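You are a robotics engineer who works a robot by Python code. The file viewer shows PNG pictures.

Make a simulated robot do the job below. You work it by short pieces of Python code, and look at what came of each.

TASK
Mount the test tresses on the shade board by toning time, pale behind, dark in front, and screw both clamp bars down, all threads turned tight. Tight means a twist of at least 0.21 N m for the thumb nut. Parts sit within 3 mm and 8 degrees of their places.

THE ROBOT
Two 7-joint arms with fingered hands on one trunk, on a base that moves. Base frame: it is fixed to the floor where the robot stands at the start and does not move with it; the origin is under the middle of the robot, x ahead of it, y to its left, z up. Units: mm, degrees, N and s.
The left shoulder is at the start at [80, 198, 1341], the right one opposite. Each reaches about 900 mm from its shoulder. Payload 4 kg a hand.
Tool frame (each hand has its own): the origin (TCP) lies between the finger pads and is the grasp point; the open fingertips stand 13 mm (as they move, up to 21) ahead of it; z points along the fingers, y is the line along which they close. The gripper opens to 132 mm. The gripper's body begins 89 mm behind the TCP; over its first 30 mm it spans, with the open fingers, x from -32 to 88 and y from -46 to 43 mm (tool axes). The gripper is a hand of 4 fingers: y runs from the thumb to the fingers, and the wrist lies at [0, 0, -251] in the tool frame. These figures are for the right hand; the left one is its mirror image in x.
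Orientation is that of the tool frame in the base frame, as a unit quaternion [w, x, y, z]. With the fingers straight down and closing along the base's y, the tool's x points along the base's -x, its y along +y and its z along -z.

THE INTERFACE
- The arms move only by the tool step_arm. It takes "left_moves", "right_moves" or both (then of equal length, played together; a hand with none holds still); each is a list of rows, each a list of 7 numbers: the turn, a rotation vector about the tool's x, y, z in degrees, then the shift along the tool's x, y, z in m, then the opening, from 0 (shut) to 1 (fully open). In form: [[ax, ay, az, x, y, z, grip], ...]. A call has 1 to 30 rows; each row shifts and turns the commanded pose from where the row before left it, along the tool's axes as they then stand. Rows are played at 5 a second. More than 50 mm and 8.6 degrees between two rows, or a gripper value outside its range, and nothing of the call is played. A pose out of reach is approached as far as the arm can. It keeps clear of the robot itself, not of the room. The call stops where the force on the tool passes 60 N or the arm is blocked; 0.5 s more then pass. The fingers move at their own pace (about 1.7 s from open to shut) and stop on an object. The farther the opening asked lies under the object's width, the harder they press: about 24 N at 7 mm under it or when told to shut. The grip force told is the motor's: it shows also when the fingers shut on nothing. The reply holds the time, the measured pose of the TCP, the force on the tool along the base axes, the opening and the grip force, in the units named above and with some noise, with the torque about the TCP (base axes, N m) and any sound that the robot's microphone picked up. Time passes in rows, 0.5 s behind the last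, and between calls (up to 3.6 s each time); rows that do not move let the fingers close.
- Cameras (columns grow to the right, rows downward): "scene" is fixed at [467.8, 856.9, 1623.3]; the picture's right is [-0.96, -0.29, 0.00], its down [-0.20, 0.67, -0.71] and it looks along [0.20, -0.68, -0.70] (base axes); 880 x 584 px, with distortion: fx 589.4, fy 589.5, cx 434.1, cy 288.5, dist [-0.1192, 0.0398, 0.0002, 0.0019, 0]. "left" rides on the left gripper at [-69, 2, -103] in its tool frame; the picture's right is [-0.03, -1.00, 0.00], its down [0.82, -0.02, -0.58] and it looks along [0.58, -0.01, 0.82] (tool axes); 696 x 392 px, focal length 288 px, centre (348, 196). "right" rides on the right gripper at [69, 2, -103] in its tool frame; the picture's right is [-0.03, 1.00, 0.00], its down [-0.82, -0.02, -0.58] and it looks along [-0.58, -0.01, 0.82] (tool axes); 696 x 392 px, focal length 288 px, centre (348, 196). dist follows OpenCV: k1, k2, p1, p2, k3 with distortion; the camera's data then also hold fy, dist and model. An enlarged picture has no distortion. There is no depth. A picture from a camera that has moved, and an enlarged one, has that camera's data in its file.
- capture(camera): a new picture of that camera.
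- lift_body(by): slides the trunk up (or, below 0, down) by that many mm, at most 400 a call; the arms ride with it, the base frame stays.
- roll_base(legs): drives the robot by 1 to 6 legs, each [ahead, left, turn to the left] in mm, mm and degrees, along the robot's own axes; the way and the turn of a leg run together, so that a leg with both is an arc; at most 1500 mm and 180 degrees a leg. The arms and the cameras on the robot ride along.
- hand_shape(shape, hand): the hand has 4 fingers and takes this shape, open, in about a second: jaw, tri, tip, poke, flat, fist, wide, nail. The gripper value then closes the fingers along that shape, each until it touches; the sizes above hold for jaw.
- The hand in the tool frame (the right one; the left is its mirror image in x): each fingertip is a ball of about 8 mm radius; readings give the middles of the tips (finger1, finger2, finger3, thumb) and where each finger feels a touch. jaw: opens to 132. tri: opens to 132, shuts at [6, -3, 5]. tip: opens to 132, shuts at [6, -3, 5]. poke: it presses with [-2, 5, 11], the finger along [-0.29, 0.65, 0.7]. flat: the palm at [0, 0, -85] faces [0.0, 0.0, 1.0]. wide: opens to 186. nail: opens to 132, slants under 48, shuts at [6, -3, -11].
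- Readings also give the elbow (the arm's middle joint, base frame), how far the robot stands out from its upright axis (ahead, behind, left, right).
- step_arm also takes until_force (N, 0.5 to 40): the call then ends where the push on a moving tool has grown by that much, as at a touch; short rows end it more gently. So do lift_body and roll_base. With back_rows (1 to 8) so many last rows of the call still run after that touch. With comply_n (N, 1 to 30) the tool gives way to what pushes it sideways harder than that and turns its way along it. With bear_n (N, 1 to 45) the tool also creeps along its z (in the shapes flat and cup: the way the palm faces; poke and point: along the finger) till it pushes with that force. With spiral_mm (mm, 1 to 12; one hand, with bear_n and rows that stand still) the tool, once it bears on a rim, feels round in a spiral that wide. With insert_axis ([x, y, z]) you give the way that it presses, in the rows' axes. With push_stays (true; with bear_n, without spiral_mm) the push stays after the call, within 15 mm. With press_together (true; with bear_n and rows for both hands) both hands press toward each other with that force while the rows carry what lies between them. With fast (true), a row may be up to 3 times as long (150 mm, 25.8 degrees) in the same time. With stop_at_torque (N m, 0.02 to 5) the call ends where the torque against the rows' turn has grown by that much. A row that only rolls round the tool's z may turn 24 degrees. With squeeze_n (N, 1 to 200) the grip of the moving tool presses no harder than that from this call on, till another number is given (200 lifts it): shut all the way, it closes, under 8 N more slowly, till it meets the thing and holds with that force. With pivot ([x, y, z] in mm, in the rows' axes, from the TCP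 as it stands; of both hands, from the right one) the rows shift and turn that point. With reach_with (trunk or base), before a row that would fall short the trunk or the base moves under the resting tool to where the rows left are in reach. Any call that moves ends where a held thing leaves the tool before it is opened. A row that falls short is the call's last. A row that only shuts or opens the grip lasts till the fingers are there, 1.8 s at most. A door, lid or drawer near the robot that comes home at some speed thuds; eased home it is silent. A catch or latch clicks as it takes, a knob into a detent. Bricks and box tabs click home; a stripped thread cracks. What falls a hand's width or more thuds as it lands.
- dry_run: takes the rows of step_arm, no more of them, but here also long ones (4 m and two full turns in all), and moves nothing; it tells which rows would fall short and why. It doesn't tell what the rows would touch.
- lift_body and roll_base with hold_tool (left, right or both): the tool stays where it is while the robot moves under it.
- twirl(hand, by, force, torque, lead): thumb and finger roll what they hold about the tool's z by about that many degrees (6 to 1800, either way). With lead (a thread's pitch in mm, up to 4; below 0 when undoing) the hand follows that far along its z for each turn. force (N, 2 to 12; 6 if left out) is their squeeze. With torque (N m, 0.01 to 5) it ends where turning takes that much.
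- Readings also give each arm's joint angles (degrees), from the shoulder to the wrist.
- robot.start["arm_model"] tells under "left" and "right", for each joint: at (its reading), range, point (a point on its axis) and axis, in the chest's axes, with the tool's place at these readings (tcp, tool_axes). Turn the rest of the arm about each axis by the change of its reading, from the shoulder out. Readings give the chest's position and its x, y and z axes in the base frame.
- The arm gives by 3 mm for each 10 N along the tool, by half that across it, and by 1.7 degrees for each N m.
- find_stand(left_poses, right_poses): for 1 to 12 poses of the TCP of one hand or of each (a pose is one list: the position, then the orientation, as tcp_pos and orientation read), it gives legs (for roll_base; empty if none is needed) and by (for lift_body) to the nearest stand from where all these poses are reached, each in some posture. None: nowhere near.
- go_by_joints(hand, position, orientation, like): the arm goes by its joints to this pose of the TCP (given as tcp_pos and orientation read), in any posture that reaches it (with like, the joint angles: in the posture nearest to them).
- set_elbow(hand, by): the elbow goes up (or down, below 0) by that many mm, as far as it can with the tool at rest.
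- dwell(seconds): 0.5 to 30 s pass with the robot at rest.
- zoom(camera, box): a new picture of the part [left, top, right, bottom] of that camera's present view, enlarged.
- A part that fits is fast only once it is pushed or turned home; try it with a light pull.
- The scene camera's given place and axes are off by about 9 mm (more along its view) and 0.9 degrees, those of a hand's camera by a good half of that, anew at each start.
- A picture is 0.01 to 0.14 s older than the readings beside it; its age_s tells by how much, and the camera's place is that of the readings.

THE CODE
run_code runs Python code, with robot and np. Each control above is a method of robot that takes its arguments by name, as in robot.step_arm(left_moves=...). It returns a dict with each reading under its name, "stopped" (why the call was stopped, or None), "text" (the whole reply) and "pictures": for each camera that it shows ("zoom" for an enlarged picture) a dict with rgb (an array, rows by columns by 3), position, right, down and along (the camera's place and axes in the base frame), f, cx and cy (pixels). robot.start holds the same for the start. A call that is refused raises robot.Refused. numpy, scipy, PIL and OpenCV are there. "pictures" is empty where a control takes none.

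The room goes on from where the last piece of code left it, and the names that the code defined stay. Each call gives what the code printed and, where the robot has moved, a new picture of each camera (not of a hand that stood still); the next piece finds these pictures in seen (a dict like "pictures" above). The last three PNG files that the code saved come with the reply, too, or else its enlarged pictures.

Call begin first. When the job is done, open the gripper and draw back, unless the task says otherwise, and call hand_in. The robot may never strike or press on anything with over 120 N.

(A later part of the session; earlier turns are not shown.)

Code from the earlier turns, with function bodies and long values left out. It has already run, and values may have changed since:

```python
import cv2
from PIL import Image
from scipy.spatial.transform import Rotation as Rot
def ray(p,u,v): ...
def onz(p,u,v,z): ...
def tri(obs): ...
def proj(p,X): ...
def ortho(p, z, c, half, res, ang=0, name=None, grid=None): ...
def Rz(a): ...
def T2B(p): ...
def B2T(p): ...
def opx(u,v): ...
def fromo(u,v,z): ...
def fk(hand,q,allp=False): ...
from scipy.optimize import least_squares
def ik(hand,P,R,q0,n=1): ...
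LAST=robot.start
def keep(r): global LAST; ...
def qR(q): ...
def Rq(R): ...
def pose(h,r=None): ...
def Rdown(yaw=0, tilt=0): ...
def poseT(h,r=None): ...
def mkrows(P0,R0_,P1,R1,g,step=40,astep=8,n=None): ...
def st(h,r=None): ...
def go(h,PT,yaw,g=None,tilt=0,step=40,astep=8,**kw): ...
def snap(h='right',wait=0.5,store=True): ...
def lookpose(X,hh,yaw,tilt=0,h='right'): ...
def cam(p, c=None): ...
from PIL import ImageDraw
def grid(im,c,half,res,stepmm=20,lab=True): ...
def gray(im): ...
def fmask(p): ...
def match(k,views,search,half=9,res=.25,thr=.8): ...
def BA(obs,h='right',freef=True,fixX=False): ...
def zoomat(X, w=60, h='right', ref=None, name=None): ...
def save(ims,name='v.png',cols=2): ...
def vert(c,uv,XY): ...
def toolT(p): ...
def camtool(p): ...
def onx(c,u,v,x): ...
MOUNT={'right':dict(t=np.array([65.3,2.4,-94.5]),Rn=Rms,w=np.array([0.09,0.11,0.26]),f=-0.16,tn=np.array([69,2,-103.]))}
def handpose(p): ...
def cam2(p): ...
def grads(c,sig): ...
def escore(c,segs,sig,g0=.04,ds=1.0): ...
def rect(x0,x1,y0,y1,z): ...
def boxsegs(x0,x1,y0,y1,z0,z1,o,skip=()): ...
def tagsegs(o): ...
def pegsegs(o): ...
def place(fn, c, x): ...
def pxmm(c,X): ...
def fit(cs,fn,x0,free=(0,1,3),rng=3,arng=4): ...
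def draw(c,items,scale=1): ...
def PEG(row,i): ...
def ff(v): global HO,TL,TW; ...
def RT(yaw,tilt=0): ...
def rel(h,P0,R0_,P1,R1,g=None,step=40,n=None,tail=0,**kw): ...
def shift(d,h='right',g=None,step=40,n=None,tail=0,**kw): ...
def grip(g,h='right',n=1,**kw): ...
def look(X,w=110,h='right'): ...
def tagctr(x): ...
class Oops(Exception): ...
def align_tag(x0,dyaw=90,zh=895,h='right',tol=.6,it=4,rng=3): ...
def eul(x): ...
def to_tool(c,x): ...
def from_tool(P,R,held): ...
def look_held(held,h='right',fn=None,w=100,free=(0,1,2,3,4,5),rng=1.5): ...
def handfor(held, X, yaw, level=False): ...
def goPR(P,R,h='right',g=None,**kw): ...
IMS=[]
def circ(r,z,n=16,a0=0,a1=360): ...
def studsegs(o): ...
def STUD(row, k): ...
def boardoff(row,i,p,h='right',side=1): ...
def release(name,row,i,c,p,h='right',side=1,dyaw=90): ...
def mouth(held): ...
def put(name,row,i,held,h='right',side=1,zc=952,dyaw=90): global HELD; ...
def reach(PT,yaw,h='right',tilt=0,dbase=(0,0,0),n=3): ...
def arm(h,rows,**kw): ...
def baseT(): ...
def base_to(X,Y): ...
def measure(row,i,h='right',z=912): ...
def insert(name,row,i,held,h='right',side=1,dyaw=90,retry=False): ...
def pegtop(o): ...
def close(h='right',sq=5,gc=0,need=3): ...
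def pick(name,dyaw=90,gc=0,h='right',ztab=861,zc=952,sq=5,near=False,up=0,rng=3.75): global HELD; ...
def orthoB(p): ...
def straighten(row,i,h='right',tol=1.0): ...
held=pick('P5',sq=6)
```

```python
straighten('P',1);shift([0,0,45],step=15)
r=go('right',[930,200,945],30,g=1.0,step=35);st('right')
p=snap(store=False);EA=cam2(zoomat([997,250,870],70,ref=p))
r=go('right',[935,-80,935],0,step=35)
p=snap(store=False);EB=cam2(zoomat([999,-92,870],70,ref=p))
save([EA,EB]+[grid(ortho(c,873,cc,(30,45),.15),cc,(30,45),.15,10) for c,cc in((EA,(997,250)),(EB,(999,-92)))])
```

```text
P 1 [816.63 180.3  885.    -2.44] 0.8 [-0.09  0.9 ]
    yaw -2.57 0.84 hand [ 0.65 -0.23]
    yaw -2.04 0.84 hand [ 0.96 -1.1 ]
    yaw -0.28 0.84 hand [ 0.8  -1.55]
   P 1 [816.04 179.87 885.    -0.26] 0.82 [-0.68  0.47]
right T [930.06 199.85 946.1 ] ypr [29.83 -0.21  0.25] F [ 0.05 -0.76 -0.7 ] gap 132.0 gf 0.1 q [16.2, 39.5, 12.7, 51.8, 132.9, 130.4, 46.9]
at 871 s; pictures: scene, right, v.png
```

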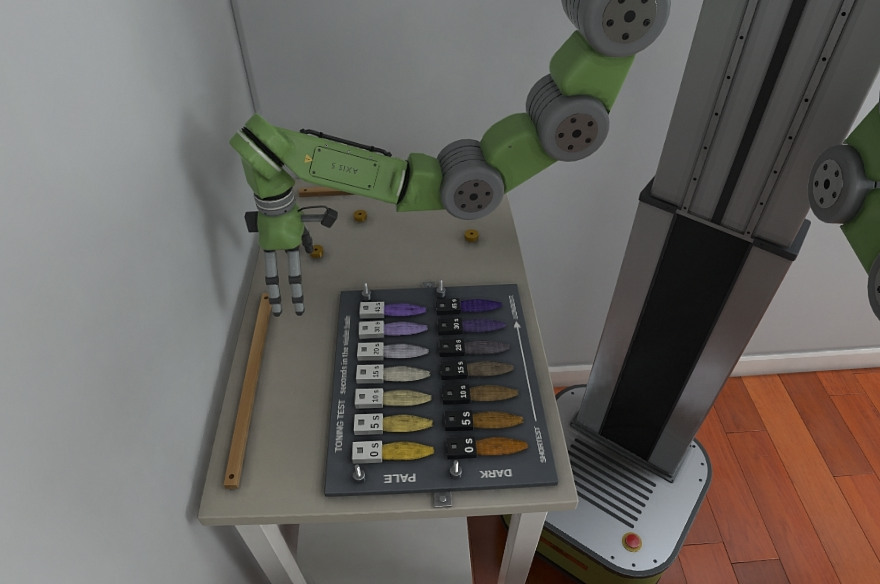

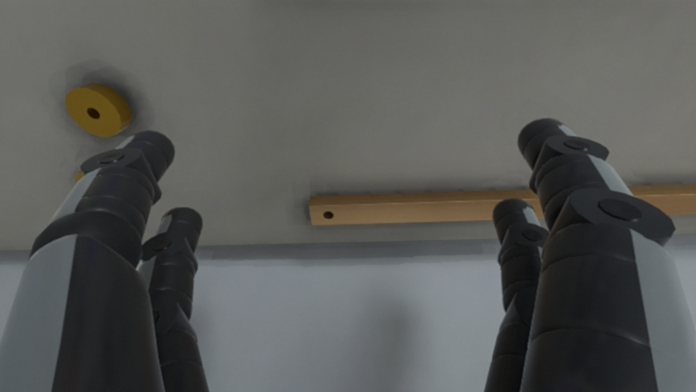

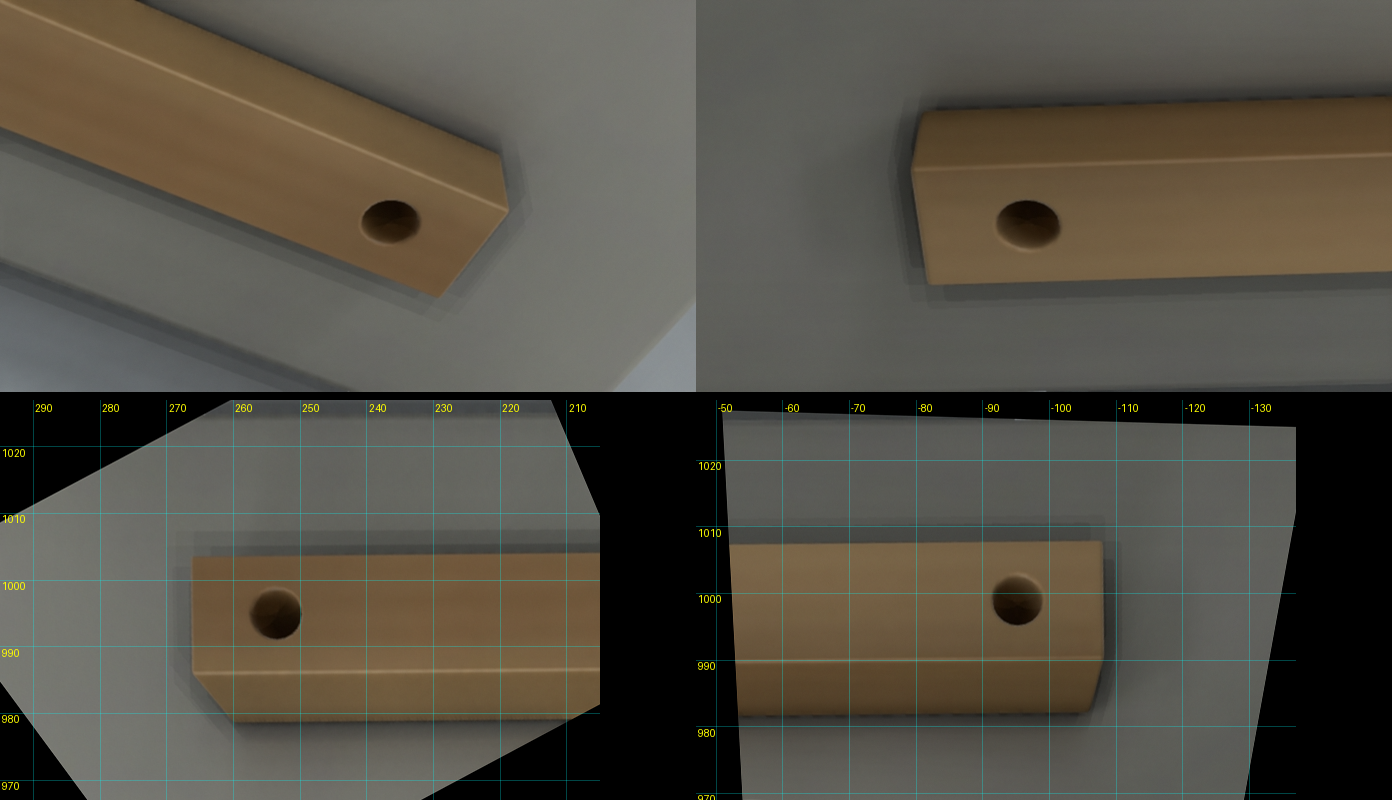

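```python
def barend(o):  # origin: hole centre on the top face; +x points out of the bar's end
    s=boxsegs(-30,13,-9,9,-12,0,o,skip=(3,))
    s=[a for a in s if not(a[0][0]==-30 and a[1][0]==-30)]
    return s+circ(3.75,0,12)*3
xa,s=fit(EA,barend,[995,253.5,873,90.6],rng=1.5,arng=0);xb,s2=fit(EB,barend,[999,-95.3,873,-89.4],rng=1.5,arng=0);print(xa,s,xb,s2,np.linalg.norm(xa[:2]-xb[:2]))
mid=(xa[:3]+xb[:3])/2;yaw=np.degrees(np.arctan2(*(xa[:2]-xb[:2])[::-1]));print(mid,yaw)
r=go('right',[930,mid[1],935],yaw,g=.76,step=30)
r=goPR([mid[0]+9+12-58,mid[1],900],RT(yaw),step=10,until_force=4);print(r['stopped'])
p=snap(store=False);c=cam2(p);print(c['P'])
r=rel('right',c['P'],c['R'],[mid[0]+9+12-58,mid[1],876.5],RT(yaw),step=3,until_force=3);print(r['stopped']);st('right')
if B2T(pose('right')[0])[2]>879: raise Oops('high')
r=shift([-28,0,0],step=2,until_force=4);print(r['stopped']);st('right')
r=shift([3,0,0]);r=shift([0,0,50],step=8)
```

```text
[994.78 253.36 873.    90.48] 0.6810231054797755 [998.89 -95.03 873.   -89.45] 0.7189765030904547 348.4217387700587
[996.84  79.16 873.  ] 90.6753632469615
None
[960.34  78.75 900.52]
None
right T [959.37  78.78 875.6 ] ypr [91.   -0.03  0.16] F [ 0.03 -0.22 -0.3 ] gap 99.1 gf 0.1 q [28.7, 28.7, 18.9, 48.6, 140.2, 118.3, -19.4]
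None
right T [930.87  78.11 875.5 ] ypr [91.   -0.09  0.07] F [-0.25  0.19  0.1 ] gap 99.2 gf 0.0 q [27.7, 20.9, 23.7, 54.9, 137.4, 123.2, -21.2]
at 884 s; pictures: scene, right
```

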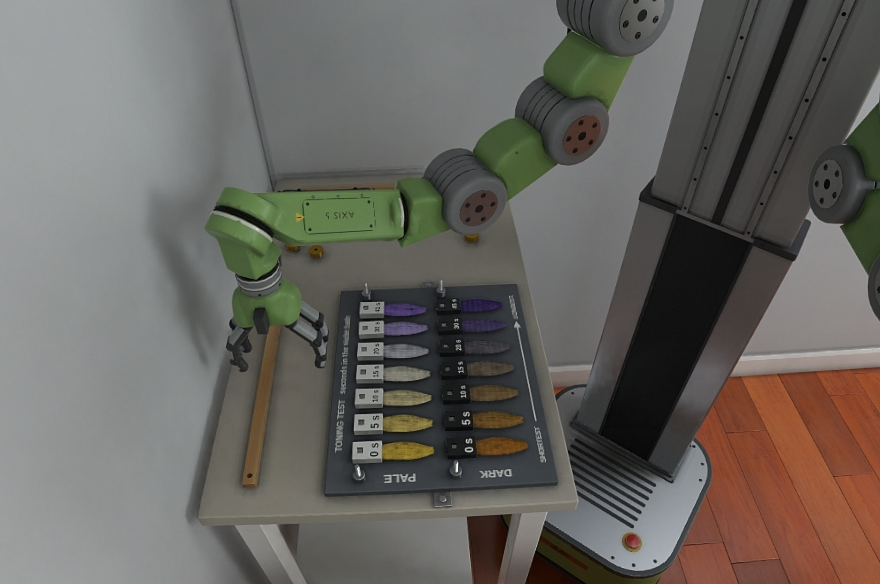

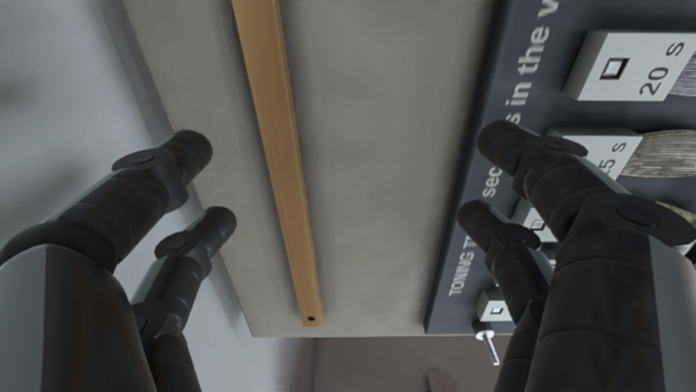

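```python
r=keep(robot.hand_shape(shape='wide',hand='right')) if False else None
r=go('right',[770,130,975],0,g=1.0,step=35);RA=cam2(snap(store=False))
r=go('right',[680,130,975],0,step=35);RB=cam2(snap(store=False))
r=go('right',[800,-200,975],40,step=35)
r=keep(robot.roll_base(legs=[[0,0,-15]]));print(r['stopped']);keep(robot.dwell(seconds=1));print(baseT());st('right');st('left')
r=go('left',[600,330,1030],200,step=35);st('left')
LV=[]
r=keep(robot.hand_shape(shape='wide',hand='left'))
for tgt,yaw,hh,tilt in [([750,170,885],180,90,0),([750,170,885],135,80,0),([740,170,885],90,90,0),([700,170,885],45,80,0),([740,170,885],110,110,0),([780,170,885],180,90,20),([760,170,885],220,80,0),([740,200,885],265,85,0),([740,200,885],180,70,-12)]:
    PT=lookpose(tgt,hh,yaw,tilt,'left');e=reach(PT,yaw,'left',tilt)[0]
    if e>1: print('skip',PT,e);continue
    r=go('left',PT,yaw,tilt=tilt,step=35);LV.append(snap('left',store=False));st('left')
save(LV[:8]);save([RA,RB],'o.png')
```

```text
None
[254.48 -52.83  35.5 ]
right T [ 748.37 -335.26  974.9 ] ypr [25.32  0.11 -0.12] F [-0.82  0.39 -0.4 ] gap 131.2 gf 0.0 q [63.2, -30.9, 76.5, 66.0, 121.8, 145.4, -21.5]
left T [ 343.1   532.48 1050.2 ] ypr [-109.85    0.41    0.06] F [ 0.33  0.94 -0.3 ] gap 131.7 gf 0.0 q [34.7, -19.1, 87.2, 48.9, 109.0, 160.0, 19.4]
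left T [ 600.48  329.24 1029.5 ] ypr [-159.83   -0.23    0.35] F [0.35 0.41 0.1 ] gap 131.7 gf 0.1 q [-11.2, -9.9, 74.8, 51.3, 112.9, 155.9, 19.0]
left T [684.11 169.55 975.1 ] ypr [179.91   0.26  -0.19] F [ 0.25 -0.51  0.4 ] gap 185.7 gf 0.1 q [-33.1, 6.2, 50.7, 53.5, 123.8, 143.4, 31.4]
left T [706.55 213.62 966.  ] ypr [134.78   0.    -0.  ] F [ 0.28 -0.1  -0.6 ] gap 185.7 gf 0.0 q [-28.4, 11.1, 50.8, 43.5, 130.7, 133.4, -11.3]
left T [739.23 237.82 973.9 ] ypr [90.02  0.03 -0.16] F [-0.7  -0.18 -0.2 ] gap 185.7 gf 0.1 q [-26.2, 21.3, 48.4, 32.3, 134.7, 127.6, -54.4]
left T [743.45 212.53 966.  ] ypr [45.22 -0.11  0.03] F [-0.35 -0.41  0.9 ] gap 185.7 gf 0.0 q [-29.0, 20.6, 51.7, 26.8, 137.6, 122.5, -93.3]
left T [711.97 245.3  996.  ] ypr [109.72  -0.08   0.24] F [ 0.47 -0.16  0.6 ] gap 185.7 gf 0.0 q [-25.0, 13.9, 54.6, 40.0, 126.8, 138.8, -43.6]
left T [685.11 170.58 944.3 ] ypr [179.91 -20.03  -0.37] F [0.03 0.09 0.1 ] gap 185.7 gf 0.1 q [-32.5, -5.7, 37.6, 84.4, 141.2, 118.5, 47.6]
left T [714.19 131.86 966.3 ] ypr [-139.87    0.29    0.3 ] F [-0.07 -0.19 -0.1 ] gap 185.7 gf 0.0 q [-37.9, 18.7, 35.1, 58.5, 120.1, 147.3, 73.0]
left T [735.31 136.26 969.8 ] ypr [-94.82   0.    -0.  ] F [-0.44 -0.06  0.  ] gap 185.7 gf 0.1 q [-37.0, 27.5, 22.9, 62.4, 120.0, 147.9, 116.8]
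left T [701.57 200.21 963.8 ] ypr [-179.97   11.79   -0.22] F [ 0.69 -0.14  0.5 ] gap 185.7 gf 0.0 q [-30.2, 25.2, 43.2, 33.1, 117.7, 149.4, 23.4]
at 921 s; pictures: scene, right, left, v.png, o.png
```

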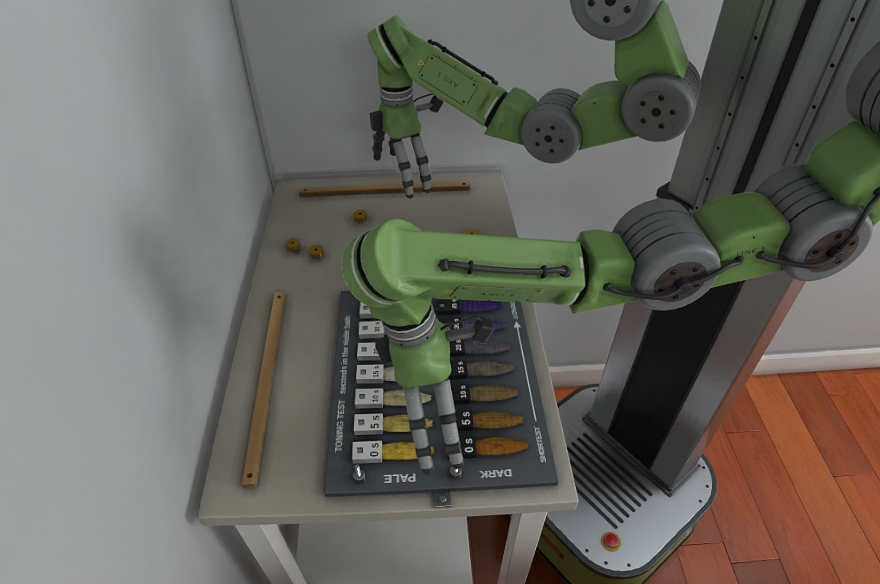

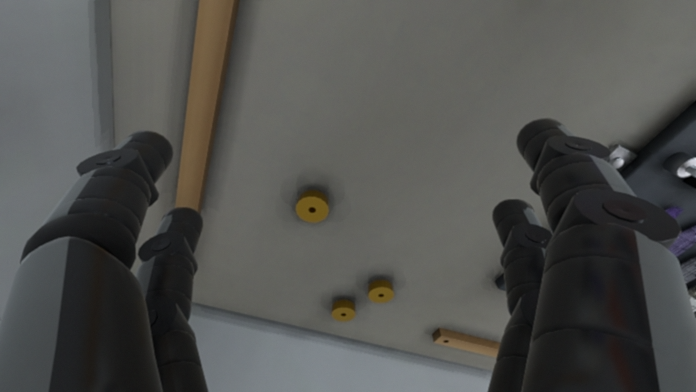

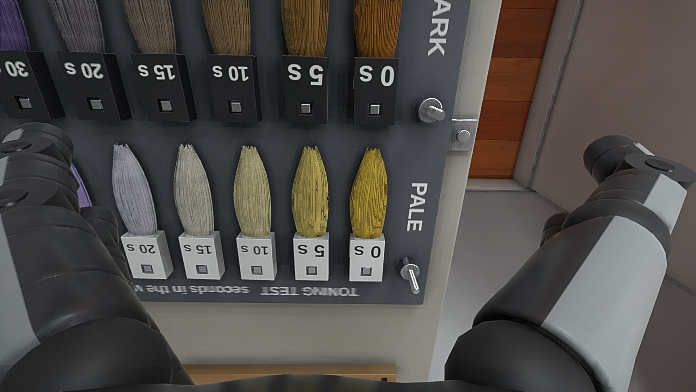

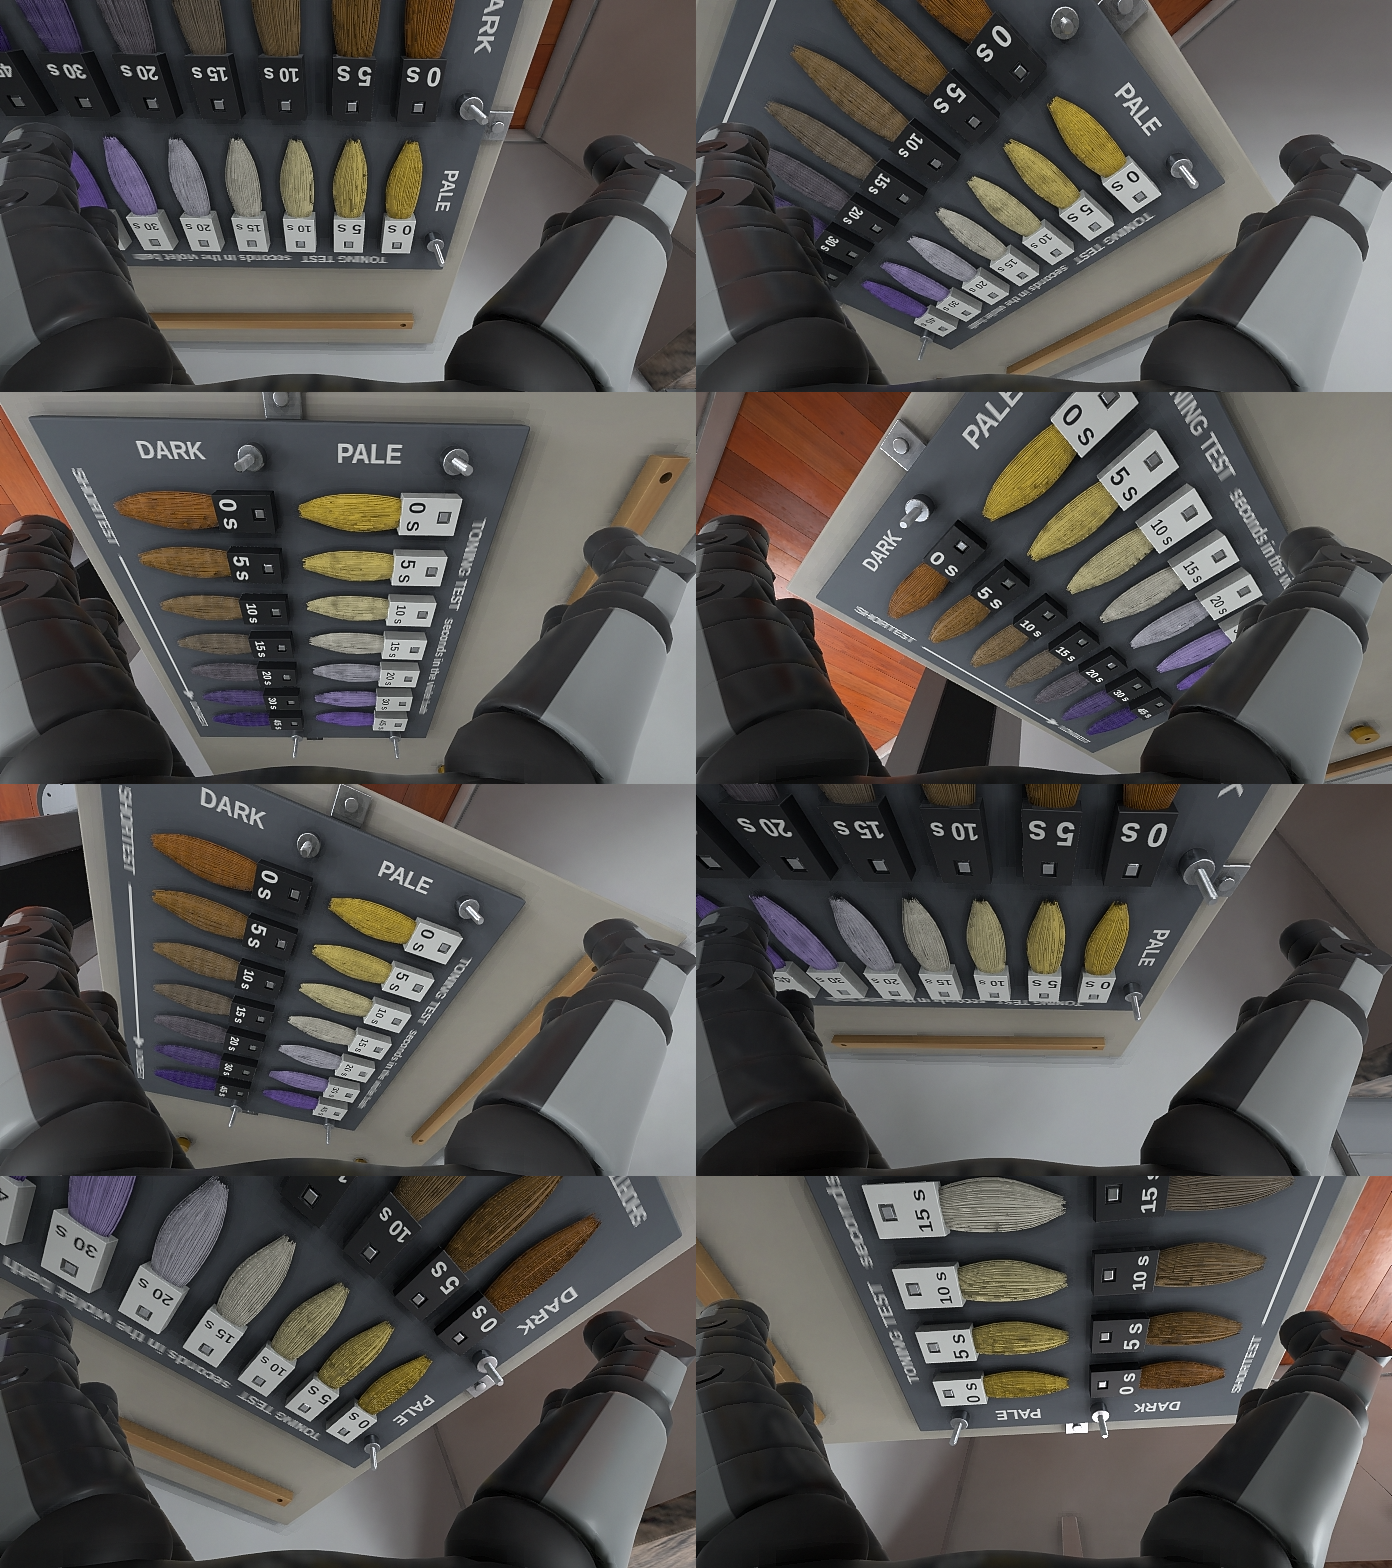

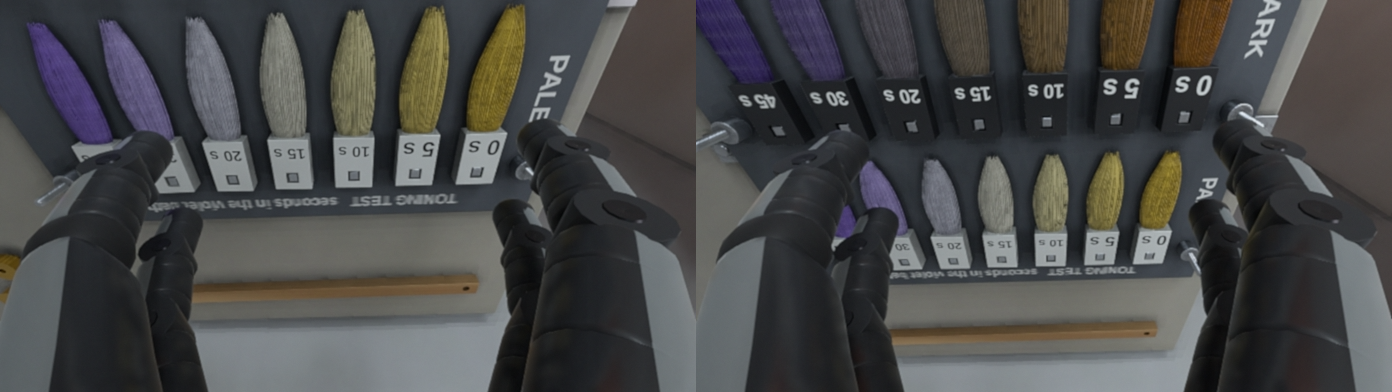

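```python
RmL=Rot.from_matrix([p['R'].T@np.array([p['right'],p['down'],p['along']]).T for p in LV]).mean().as_matrix()
MOUNT['left']=dict(t=np.array([-69,2,-103.]),Rn=RmL,w=np.zeros(3),f=0.,tn=np.array([-69,2,-103.]))
def match2(cr,X,cj,search,half=9,res=.25,thr=.75):
    T=gray(ortho(cr,X[2],X,(half,half),res));d=X-cj['position']
    if d@cj['along']<30 or -d[2]/np.linalg.norm(d)<0.55: return None
    u=proj(cj,X)
    if not(22<u[0]<674 and 22<u[1]<370): return None
    hs=half+search;I=gray(ortho(cj,X[2],X,(hs,hs),res))
    m=cv2.matchTemplate(cv2.GaussianBlur(I,(0,0),2),cv2.GaussianBlur(T,(0,0),1.5),cv2.TM_CCOEFF_NORMED)
    _,mx,_,(a,b)=cv2.minMaxLoc(m)
    if mx<thr or a in(0,m.shape[1]-1) or b in(0,m.shape[0]-1): return None
    da=.5*(m[b,a-1]-m[b,a+1])/(m[b,a-1]-2*m[b,a]+m[b,a+1]);db=.5*(m[b-1,a]-m[b+1,a])/(m[b-1,a]-2*m[b,a]+m[b+1,a])
    return proj(cj,X+np.array([search-(b+db)*res,search-(a+da)*res,0]))
F2=[(RA,PEG('P',i)+[-19,0,12]) for i in range(5)]+[(RB,PEG('D',i)+[-19,0,12]) for i in range(6)]
for srch in (13,4):
    ob=[]
    for j,p in enumerate(LV):
        cj=cam2(p)
        for k,(cr,X) in enumerate(F2):
            uv=match2(cr,X,cj,srch)
            if uv is not None: ob.append((k,j,uv))
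    m=MOUNT['left']
    def f(v):
        m['t']=v[:3];m['w']=v[3:6];m['f']=v[6];cs=[cam2(p) for p in LV];D=v[7:].reshape(-1,3)
        return np.r_[np.concatenate([proj(cs[j],F2[k][1]+D[k])-uv for k,j,uv in ob]),(D*[.5,.5,5]).ravel(),v[6]*3]
    s=least_squares(f,np.r_[m['t'],m['w'],m['f'],np.zeros(3*len(F2))],loss='soft_l1',f_scale=.7);f(s.x)
    print(len(ob),np.sqrt((s.fun[:2*len(ob)]**2).mean()),m['t'],m['w'],m['f'],s.x[7:].reshape(-1,3).mean(0))
r=keep(robot.hand_shape(shape='jaw',hand='left'))
r=go('left',[745,300,950],140,g=.38);p=snap('left',store=False);st('left')
z=dict(robot.zoom(camera='left',box=[200,95,490,258])['pictures']['zoom'],h='left',P=p['P'],R=p['R']);cz=cam2(z)
I=Image.fromarray(z['rgb']).resize((1392,784));d=ImageDraw.Draw(I);gp=LAST['left_finger_gap']/2+8
for t in [(18,gp,5),(-18,gp,5),(18,-gp,5),(-18,-gp,5)]:
    t=cz['P']+cz['R']@np.array(t);v=t-cz['position'];v/=np.linalg.norm(v);a=np.cross(v,[0,1,0]);a/=np.linalg.norm(a);b=np.cross(v,a)
    d.line([tuple(2*proj(cz,t+8*(np.cos(w)*a+np.sin(w)*b))) for w in np.linspace(0,2*np.pi,40)],fill=(255,0,0))
I.save('v.png')
for row in 'PD':
    X=STUD(row,0);cn=cam2(zoomat(X+[0,0,15],70,'left',ref=p));print(fit(cn,studsegs,[*X,0],free=(0,1),rng=2.25),X)
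```

```text
82 0.6276110966952465 [ -63.25   -4.54 -107.85] [0.31 0.29 0.06] -0.485362539194904 [-0.36  0.08 -0.01]
85 0.6444896505123171 [ -63.38   -4.55 -107.7 ] [0.26 0.28 0.03] -0.39643970356341135 [-0.37  0.17 -0.01]
left T [744.57 298.75 950.8 ] ypr [140.07   0.    -0.  ] F [-0.51 -0.25 -0.4 ] gap 49.0 gf 0.1 q [-20.2, 29.0, 36.9, 34.2, 136.5, 124.4, -8.5]
(array([816.01, 262.48, 873.  ,   0.  ]), np.float64(0.7226906115215962)) [816.63 261.4  873.  ]
(array([683.48, 260.66, 873.  ,   0.  ]), np.float64(0.6770329368413327)) [684.63 261.4  873.  ]
at 924 s; pictures: scene, left, v.png
```

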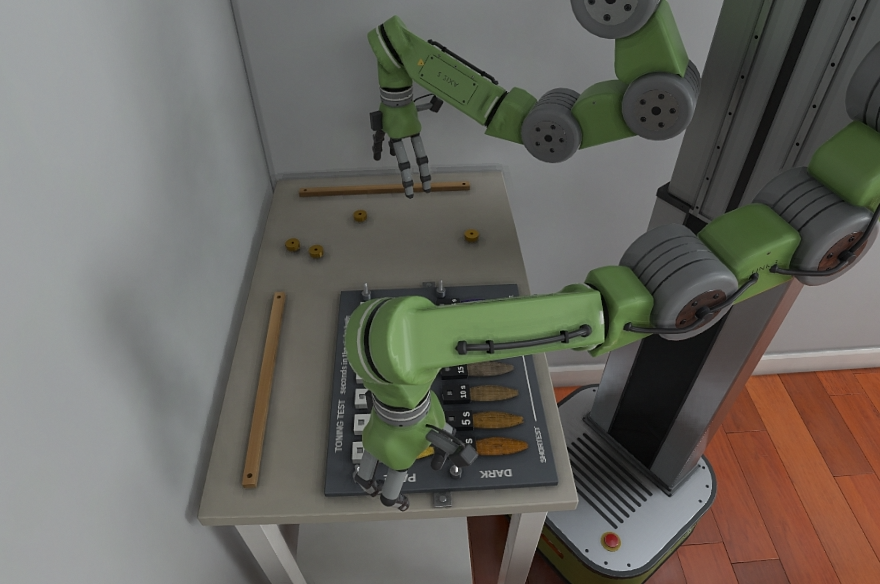

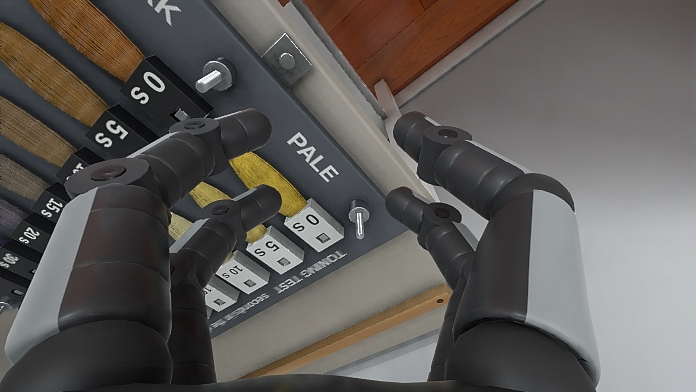

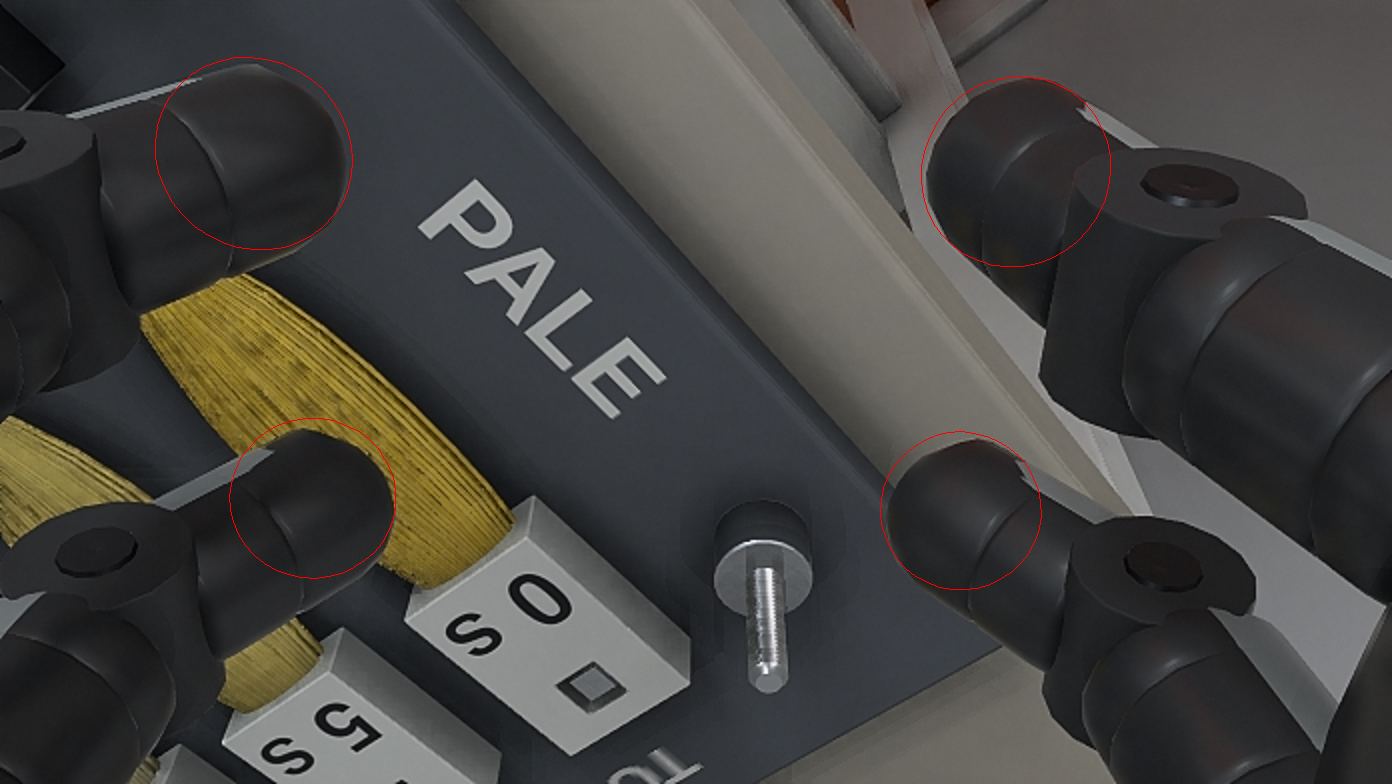

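```python
r=go('left',[660,370,985],150,g=1.0,step=30)
r=go('right',[900,-100,950],10,g=1.0,step=35);r=go('right',[915,-90,935],0)
p=snap(store=False);EB=cam2(zoomat([974,-92,870],70,ref=p));xb,s2=fit(EB,barend,[974,-95.3,873,-89.4],rng=6,arng=2)
r=go('right',[900,70,945],90,step=35);p=snap(store=False)
r=go('right',[930,130,935],75,step=35)
p=snap(store=False);EA=cam2(zoomat([970,250,870],70,ref=p));xa,s=fit(EA,barend,[970,253.5,873,90.6],rng=6,arng=2)
print(xa,s,xb,s2,np.linalg.norm(xa[:2]-xb[:2]))
mid=(xa[:3]+xb[:3])/2;yaw=np.degrees(np.arctan2(*(xa[:2]-xb[:2])[::-1]));print(mid,yaw,reach([mid[0],mid[1],874],yaw))
save([draw(EA,[(barend,xa)]),draw(EB,[(barend,xb)])])
```

```text
[969.9  252.54 873.    91.07] 0.6178536175814702 [976.19 -95.65 873.   -88.89] 0.7162517268287986 348.25420903787386
[973.05  78.45 873.  ] 91.03544758858601 (0.0, array([ 11.,  53.,   4.,  25., 150.,  98.,  -6.]))
at 935 s; pictures: scene, right, left, v.png
```

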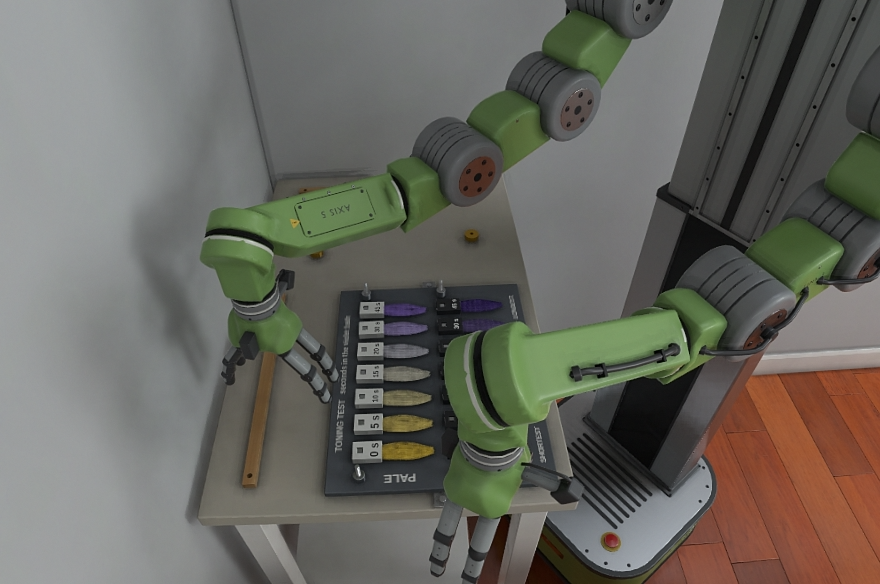

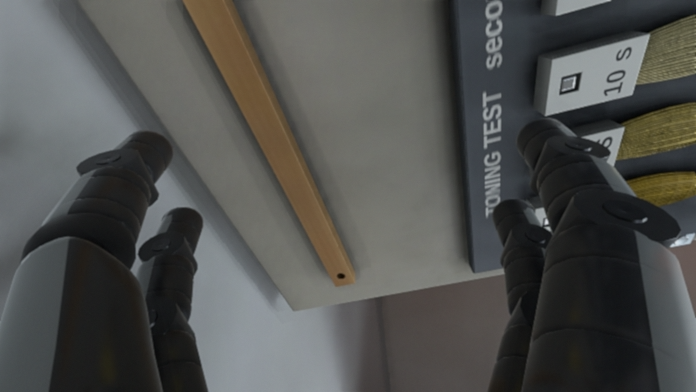

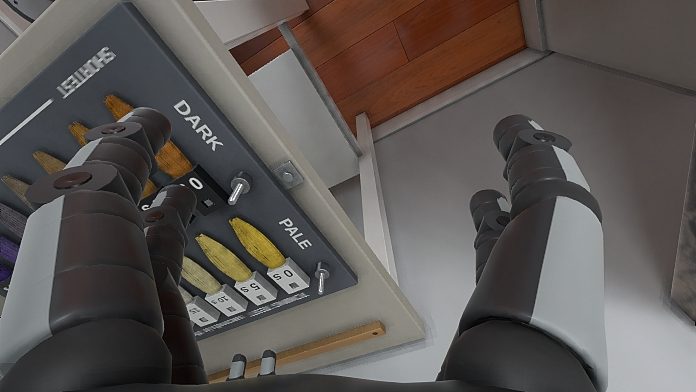

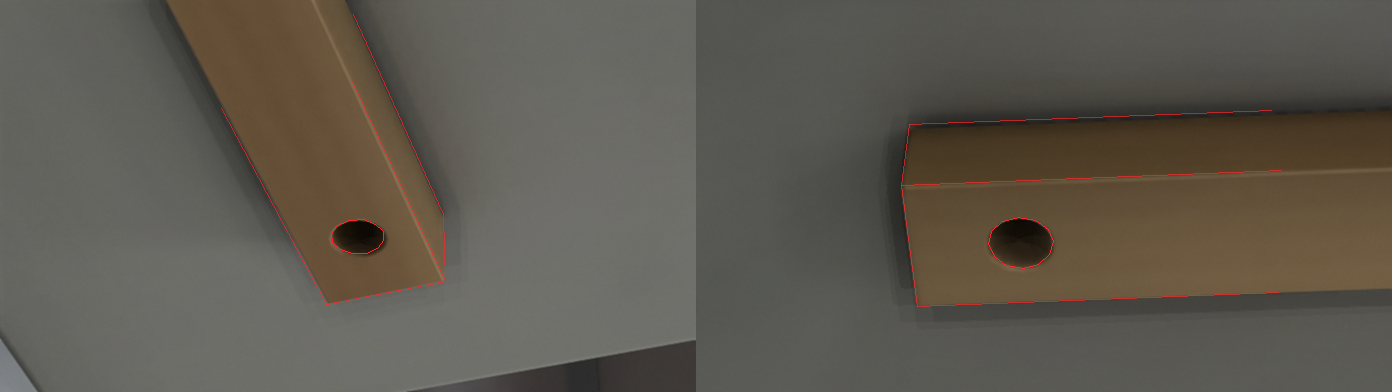

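```python
def barmid(o): # origin: middle of the top face; +x along the bar towards the watched end
    s=[((-50,y,0),(187,y,0)) for y in(-9,9)]+[((187,-9,0),(187,9,0))]
    return s+[((a[0]+174.1,a[1],0),(b[0]+174.1,b[1],0)) for a,b in circ(3.75,0,12)]*3
def pickbar(mid,yaw,h='right'):
    R=RT(yaw)
    r=goPR([mid[0],mid[1],905],R,h,step=12,until_force=4)
    if r['stopped']: raise Oops('touch')
    for k in range(2):
        c=cam2(snap(h,store=False));x,s=fit(c,barmid,[*mid,yaw],free=(0,1,3),rng=1.5,arng=0);print('  bar',x,round(s,2),c['P'])
        if s<.4: raise Oops('bar fit')
        n=Rz(yaw)@[0,1,0];tg=mid+n*((x[:3]-mid)@n)
        r=rel(h,c['P'],c['R'],[tg[0],tg[1],892 if k==0 else 881],R,step=5,until_force=3)
        if r['stopped']: raise Oops('touch')
    r=shift([0,0,-10],h,step=1,until_force=2.5);st(h)
    if B2T(pose(h)[0])[2]>877: raise Oops('high')
    c=cam2(snap(h,store=False));print('  at grip',c['P']-mid)
    r=grip(0,h,n=3,squeeze_n=14);st(h);print(r.get(h+'_touch'))
    r=shift([0,0,15],h,step=3);st(h)
    return c
r=go('right',[940,90,925],yaw,g=.23,step=15);r=grip(.23,n=2)
cg=pickbar(mid,yaw)
p=snap(store=False);c=cam2(p);x,s=fit(c,barmid,[*mid[:2],c['P'][2]-1.5,yaw,0,0],free=(0,1,3),rng=1.5,arng=0);print(x,s,to_tool(c,x)[0])
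save([draw(c,[(barmid,x)],2)])
```

```text
bar [973.74  77.84 873.    91.16] 0.66 [973.27  78.57 905.36]
  bar [973.68  75.77 873.    91.08] 0.65 [975.32  78.04 891.83]
right T [971.71  79.24 874.6 ] ypr [91.32  0.07  0.09] F [-1.23  0.11  0.5 ] gap 30.5 gf 0.0 q [10.6, 50.7, 6.5, 25.8, 149.6, 99.7, -7.3]
  at grip [-0.65  0.69  1.64]
right T [971.65  79.06 875.1 ] ypr [91.32  0.07  0.09] F [-0.63  0.32  2.  ] gap 16.8 gf 12.0 q [10.6, 50.4, 6.8, 26.1, 149.4, 99.9, -7.4]
[[18.8, 11.9, 10.1], [-17.8, 9.7, 4.7], [-18.2, -9.0, 5.7], [17.9, -9.3, 5.1]]
right T [970.44  78.63 890.5 ] ypr [91.32  0.07  0.09] F [ 0.67  0.72 -1.1 ] gap 13.9 gf 13.6 q [10.6, 47.5, 11.1, 28.1, 147.4, 104.6, -9.6]
[972.    78.22 888.39  90.22   0.     0.  ] 0.58118471363239 [0.96 0.25 1.5 ]
at 949 s; pictures: scene, right, v.png
```

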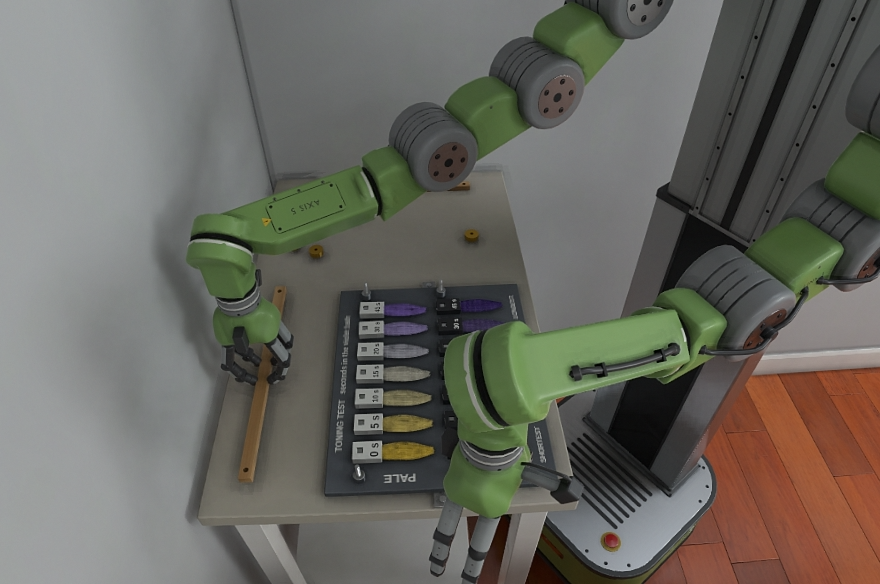

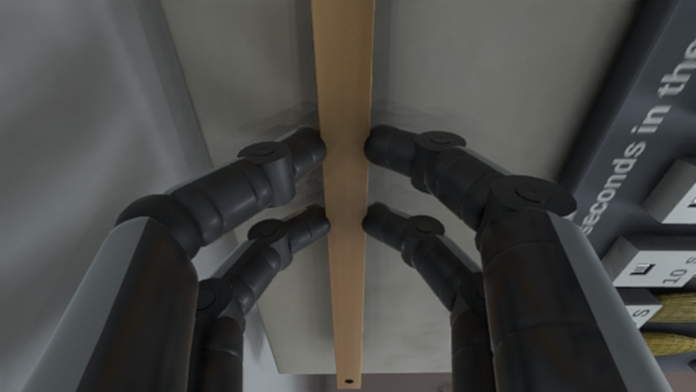

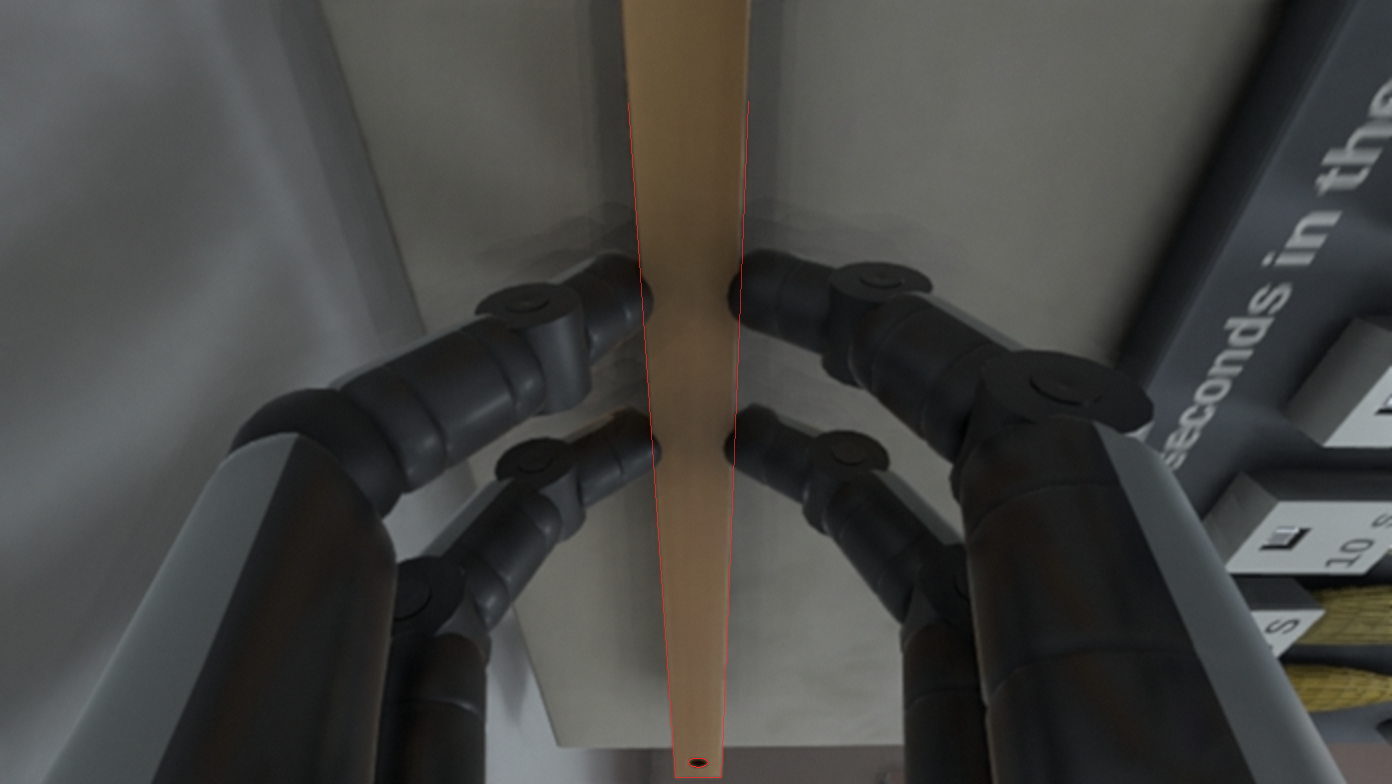

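```python
HB=to_tool(c,x)
def barpose(held,h='right'):
    p=snap(h,store=False);c=cam2(p);x0=from_tool(c['P'],c['R'],held)
    x,s=fit(c,barmid,x0,free=(0,1,3),rng=0)
    return x,s,c,p
def collar(o):
    a=np.degrees(np.arctan2(o[1],o[0]))
    return circ(8,11.2,14,a-125,a+125)+circ(8,0,8,a-70,a+70)+[((3*np.cos(t),3*np.sin(t),12),(3*np.cos(t),3*np.sin(t),21)) for t in np.radians([a-90,a+90])]
def leftend(row,ztop,yaws=(170,100),hh=45):
    X=STUD(row,0);cs=[];ims=[]
    for yw in yaws:
        PT=lookpose(X+[0,0,40],hh+15,yw,0,'left')
        goPR(PT,RT(yw),'left',g=1.0,step=25)
        c=look(X+[0,0,30],80,'left');xs,s=fit(c,collar,[*X,0],free=(0,1),rng=2.25)
        print('   stud',xs[:2]-X[:2],round(s,2))
        c['position']=c['position']-(xs[:3]-X);cs.append(c)
    best=max([fit(cs,barend,[X[0],X[1],ztop+dz,90],free=(0,1,2,3),rng=3,arng=0) for dz in (-2,0,2)],key=lambda a:a[1])
    xe,s=best;print('   end',xe,round(s,2),'hole-stud',xe[:2]-X[:2])
    save([draw(c,[(barend,xe),(collar,[*X,0])]) for c in cs]);return xe-np.r_[X,90],s
r=shift([0,0,48],step=8)
M=(STUD('P',0)+STUD('P',1))/2
P,R=handfor(HB,M+[0,0,64],90.1);r=goPR(P,R,step=12)
x,s,c,p=barpose(HB);print(x,s,to_tool(c,x)[0]);HB=to_tool(c,x)
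P,R=handfor(HB,M+[0,0,53],90.1);r=rel('right',c['P'],c['R'],P,R,step=4,until_force=3);print(r['stopped'])
x,s,c,p=barpose(HB);print(x,s,x[:2]-M[:2]);st('right')
e,s=leftend('P',x[2],yaws=(150,95))
```

```text
[818.85  88.32 935.26  89.48  -0.08  -0.17] 0.6804311883956635 [1.8  0.14 1.5 ]
None
[816.23  87.61 926.82  89.62   0.43  -0.08] 0.6875111810710909 [-0.67  0.21]
right T [815.72  87.72 928.6 ] ypr [91.26  0.05 -0.32] F [-0.55  1.15 -0.1 ] gap 13.9 gf 14.3 q [1.1, 1.0, 50.1, 56.7, 127.3, 137.9, -19.6]
   stud [0.45 1.62] 0.58
   stud [-0.81  0.92] 0.62
   end [817.98 260.63 925.19  90.16] 0.63 hole-stud [ 1.35 -0.77]
at 961 s; pictures: scene, right, left, v.png
```

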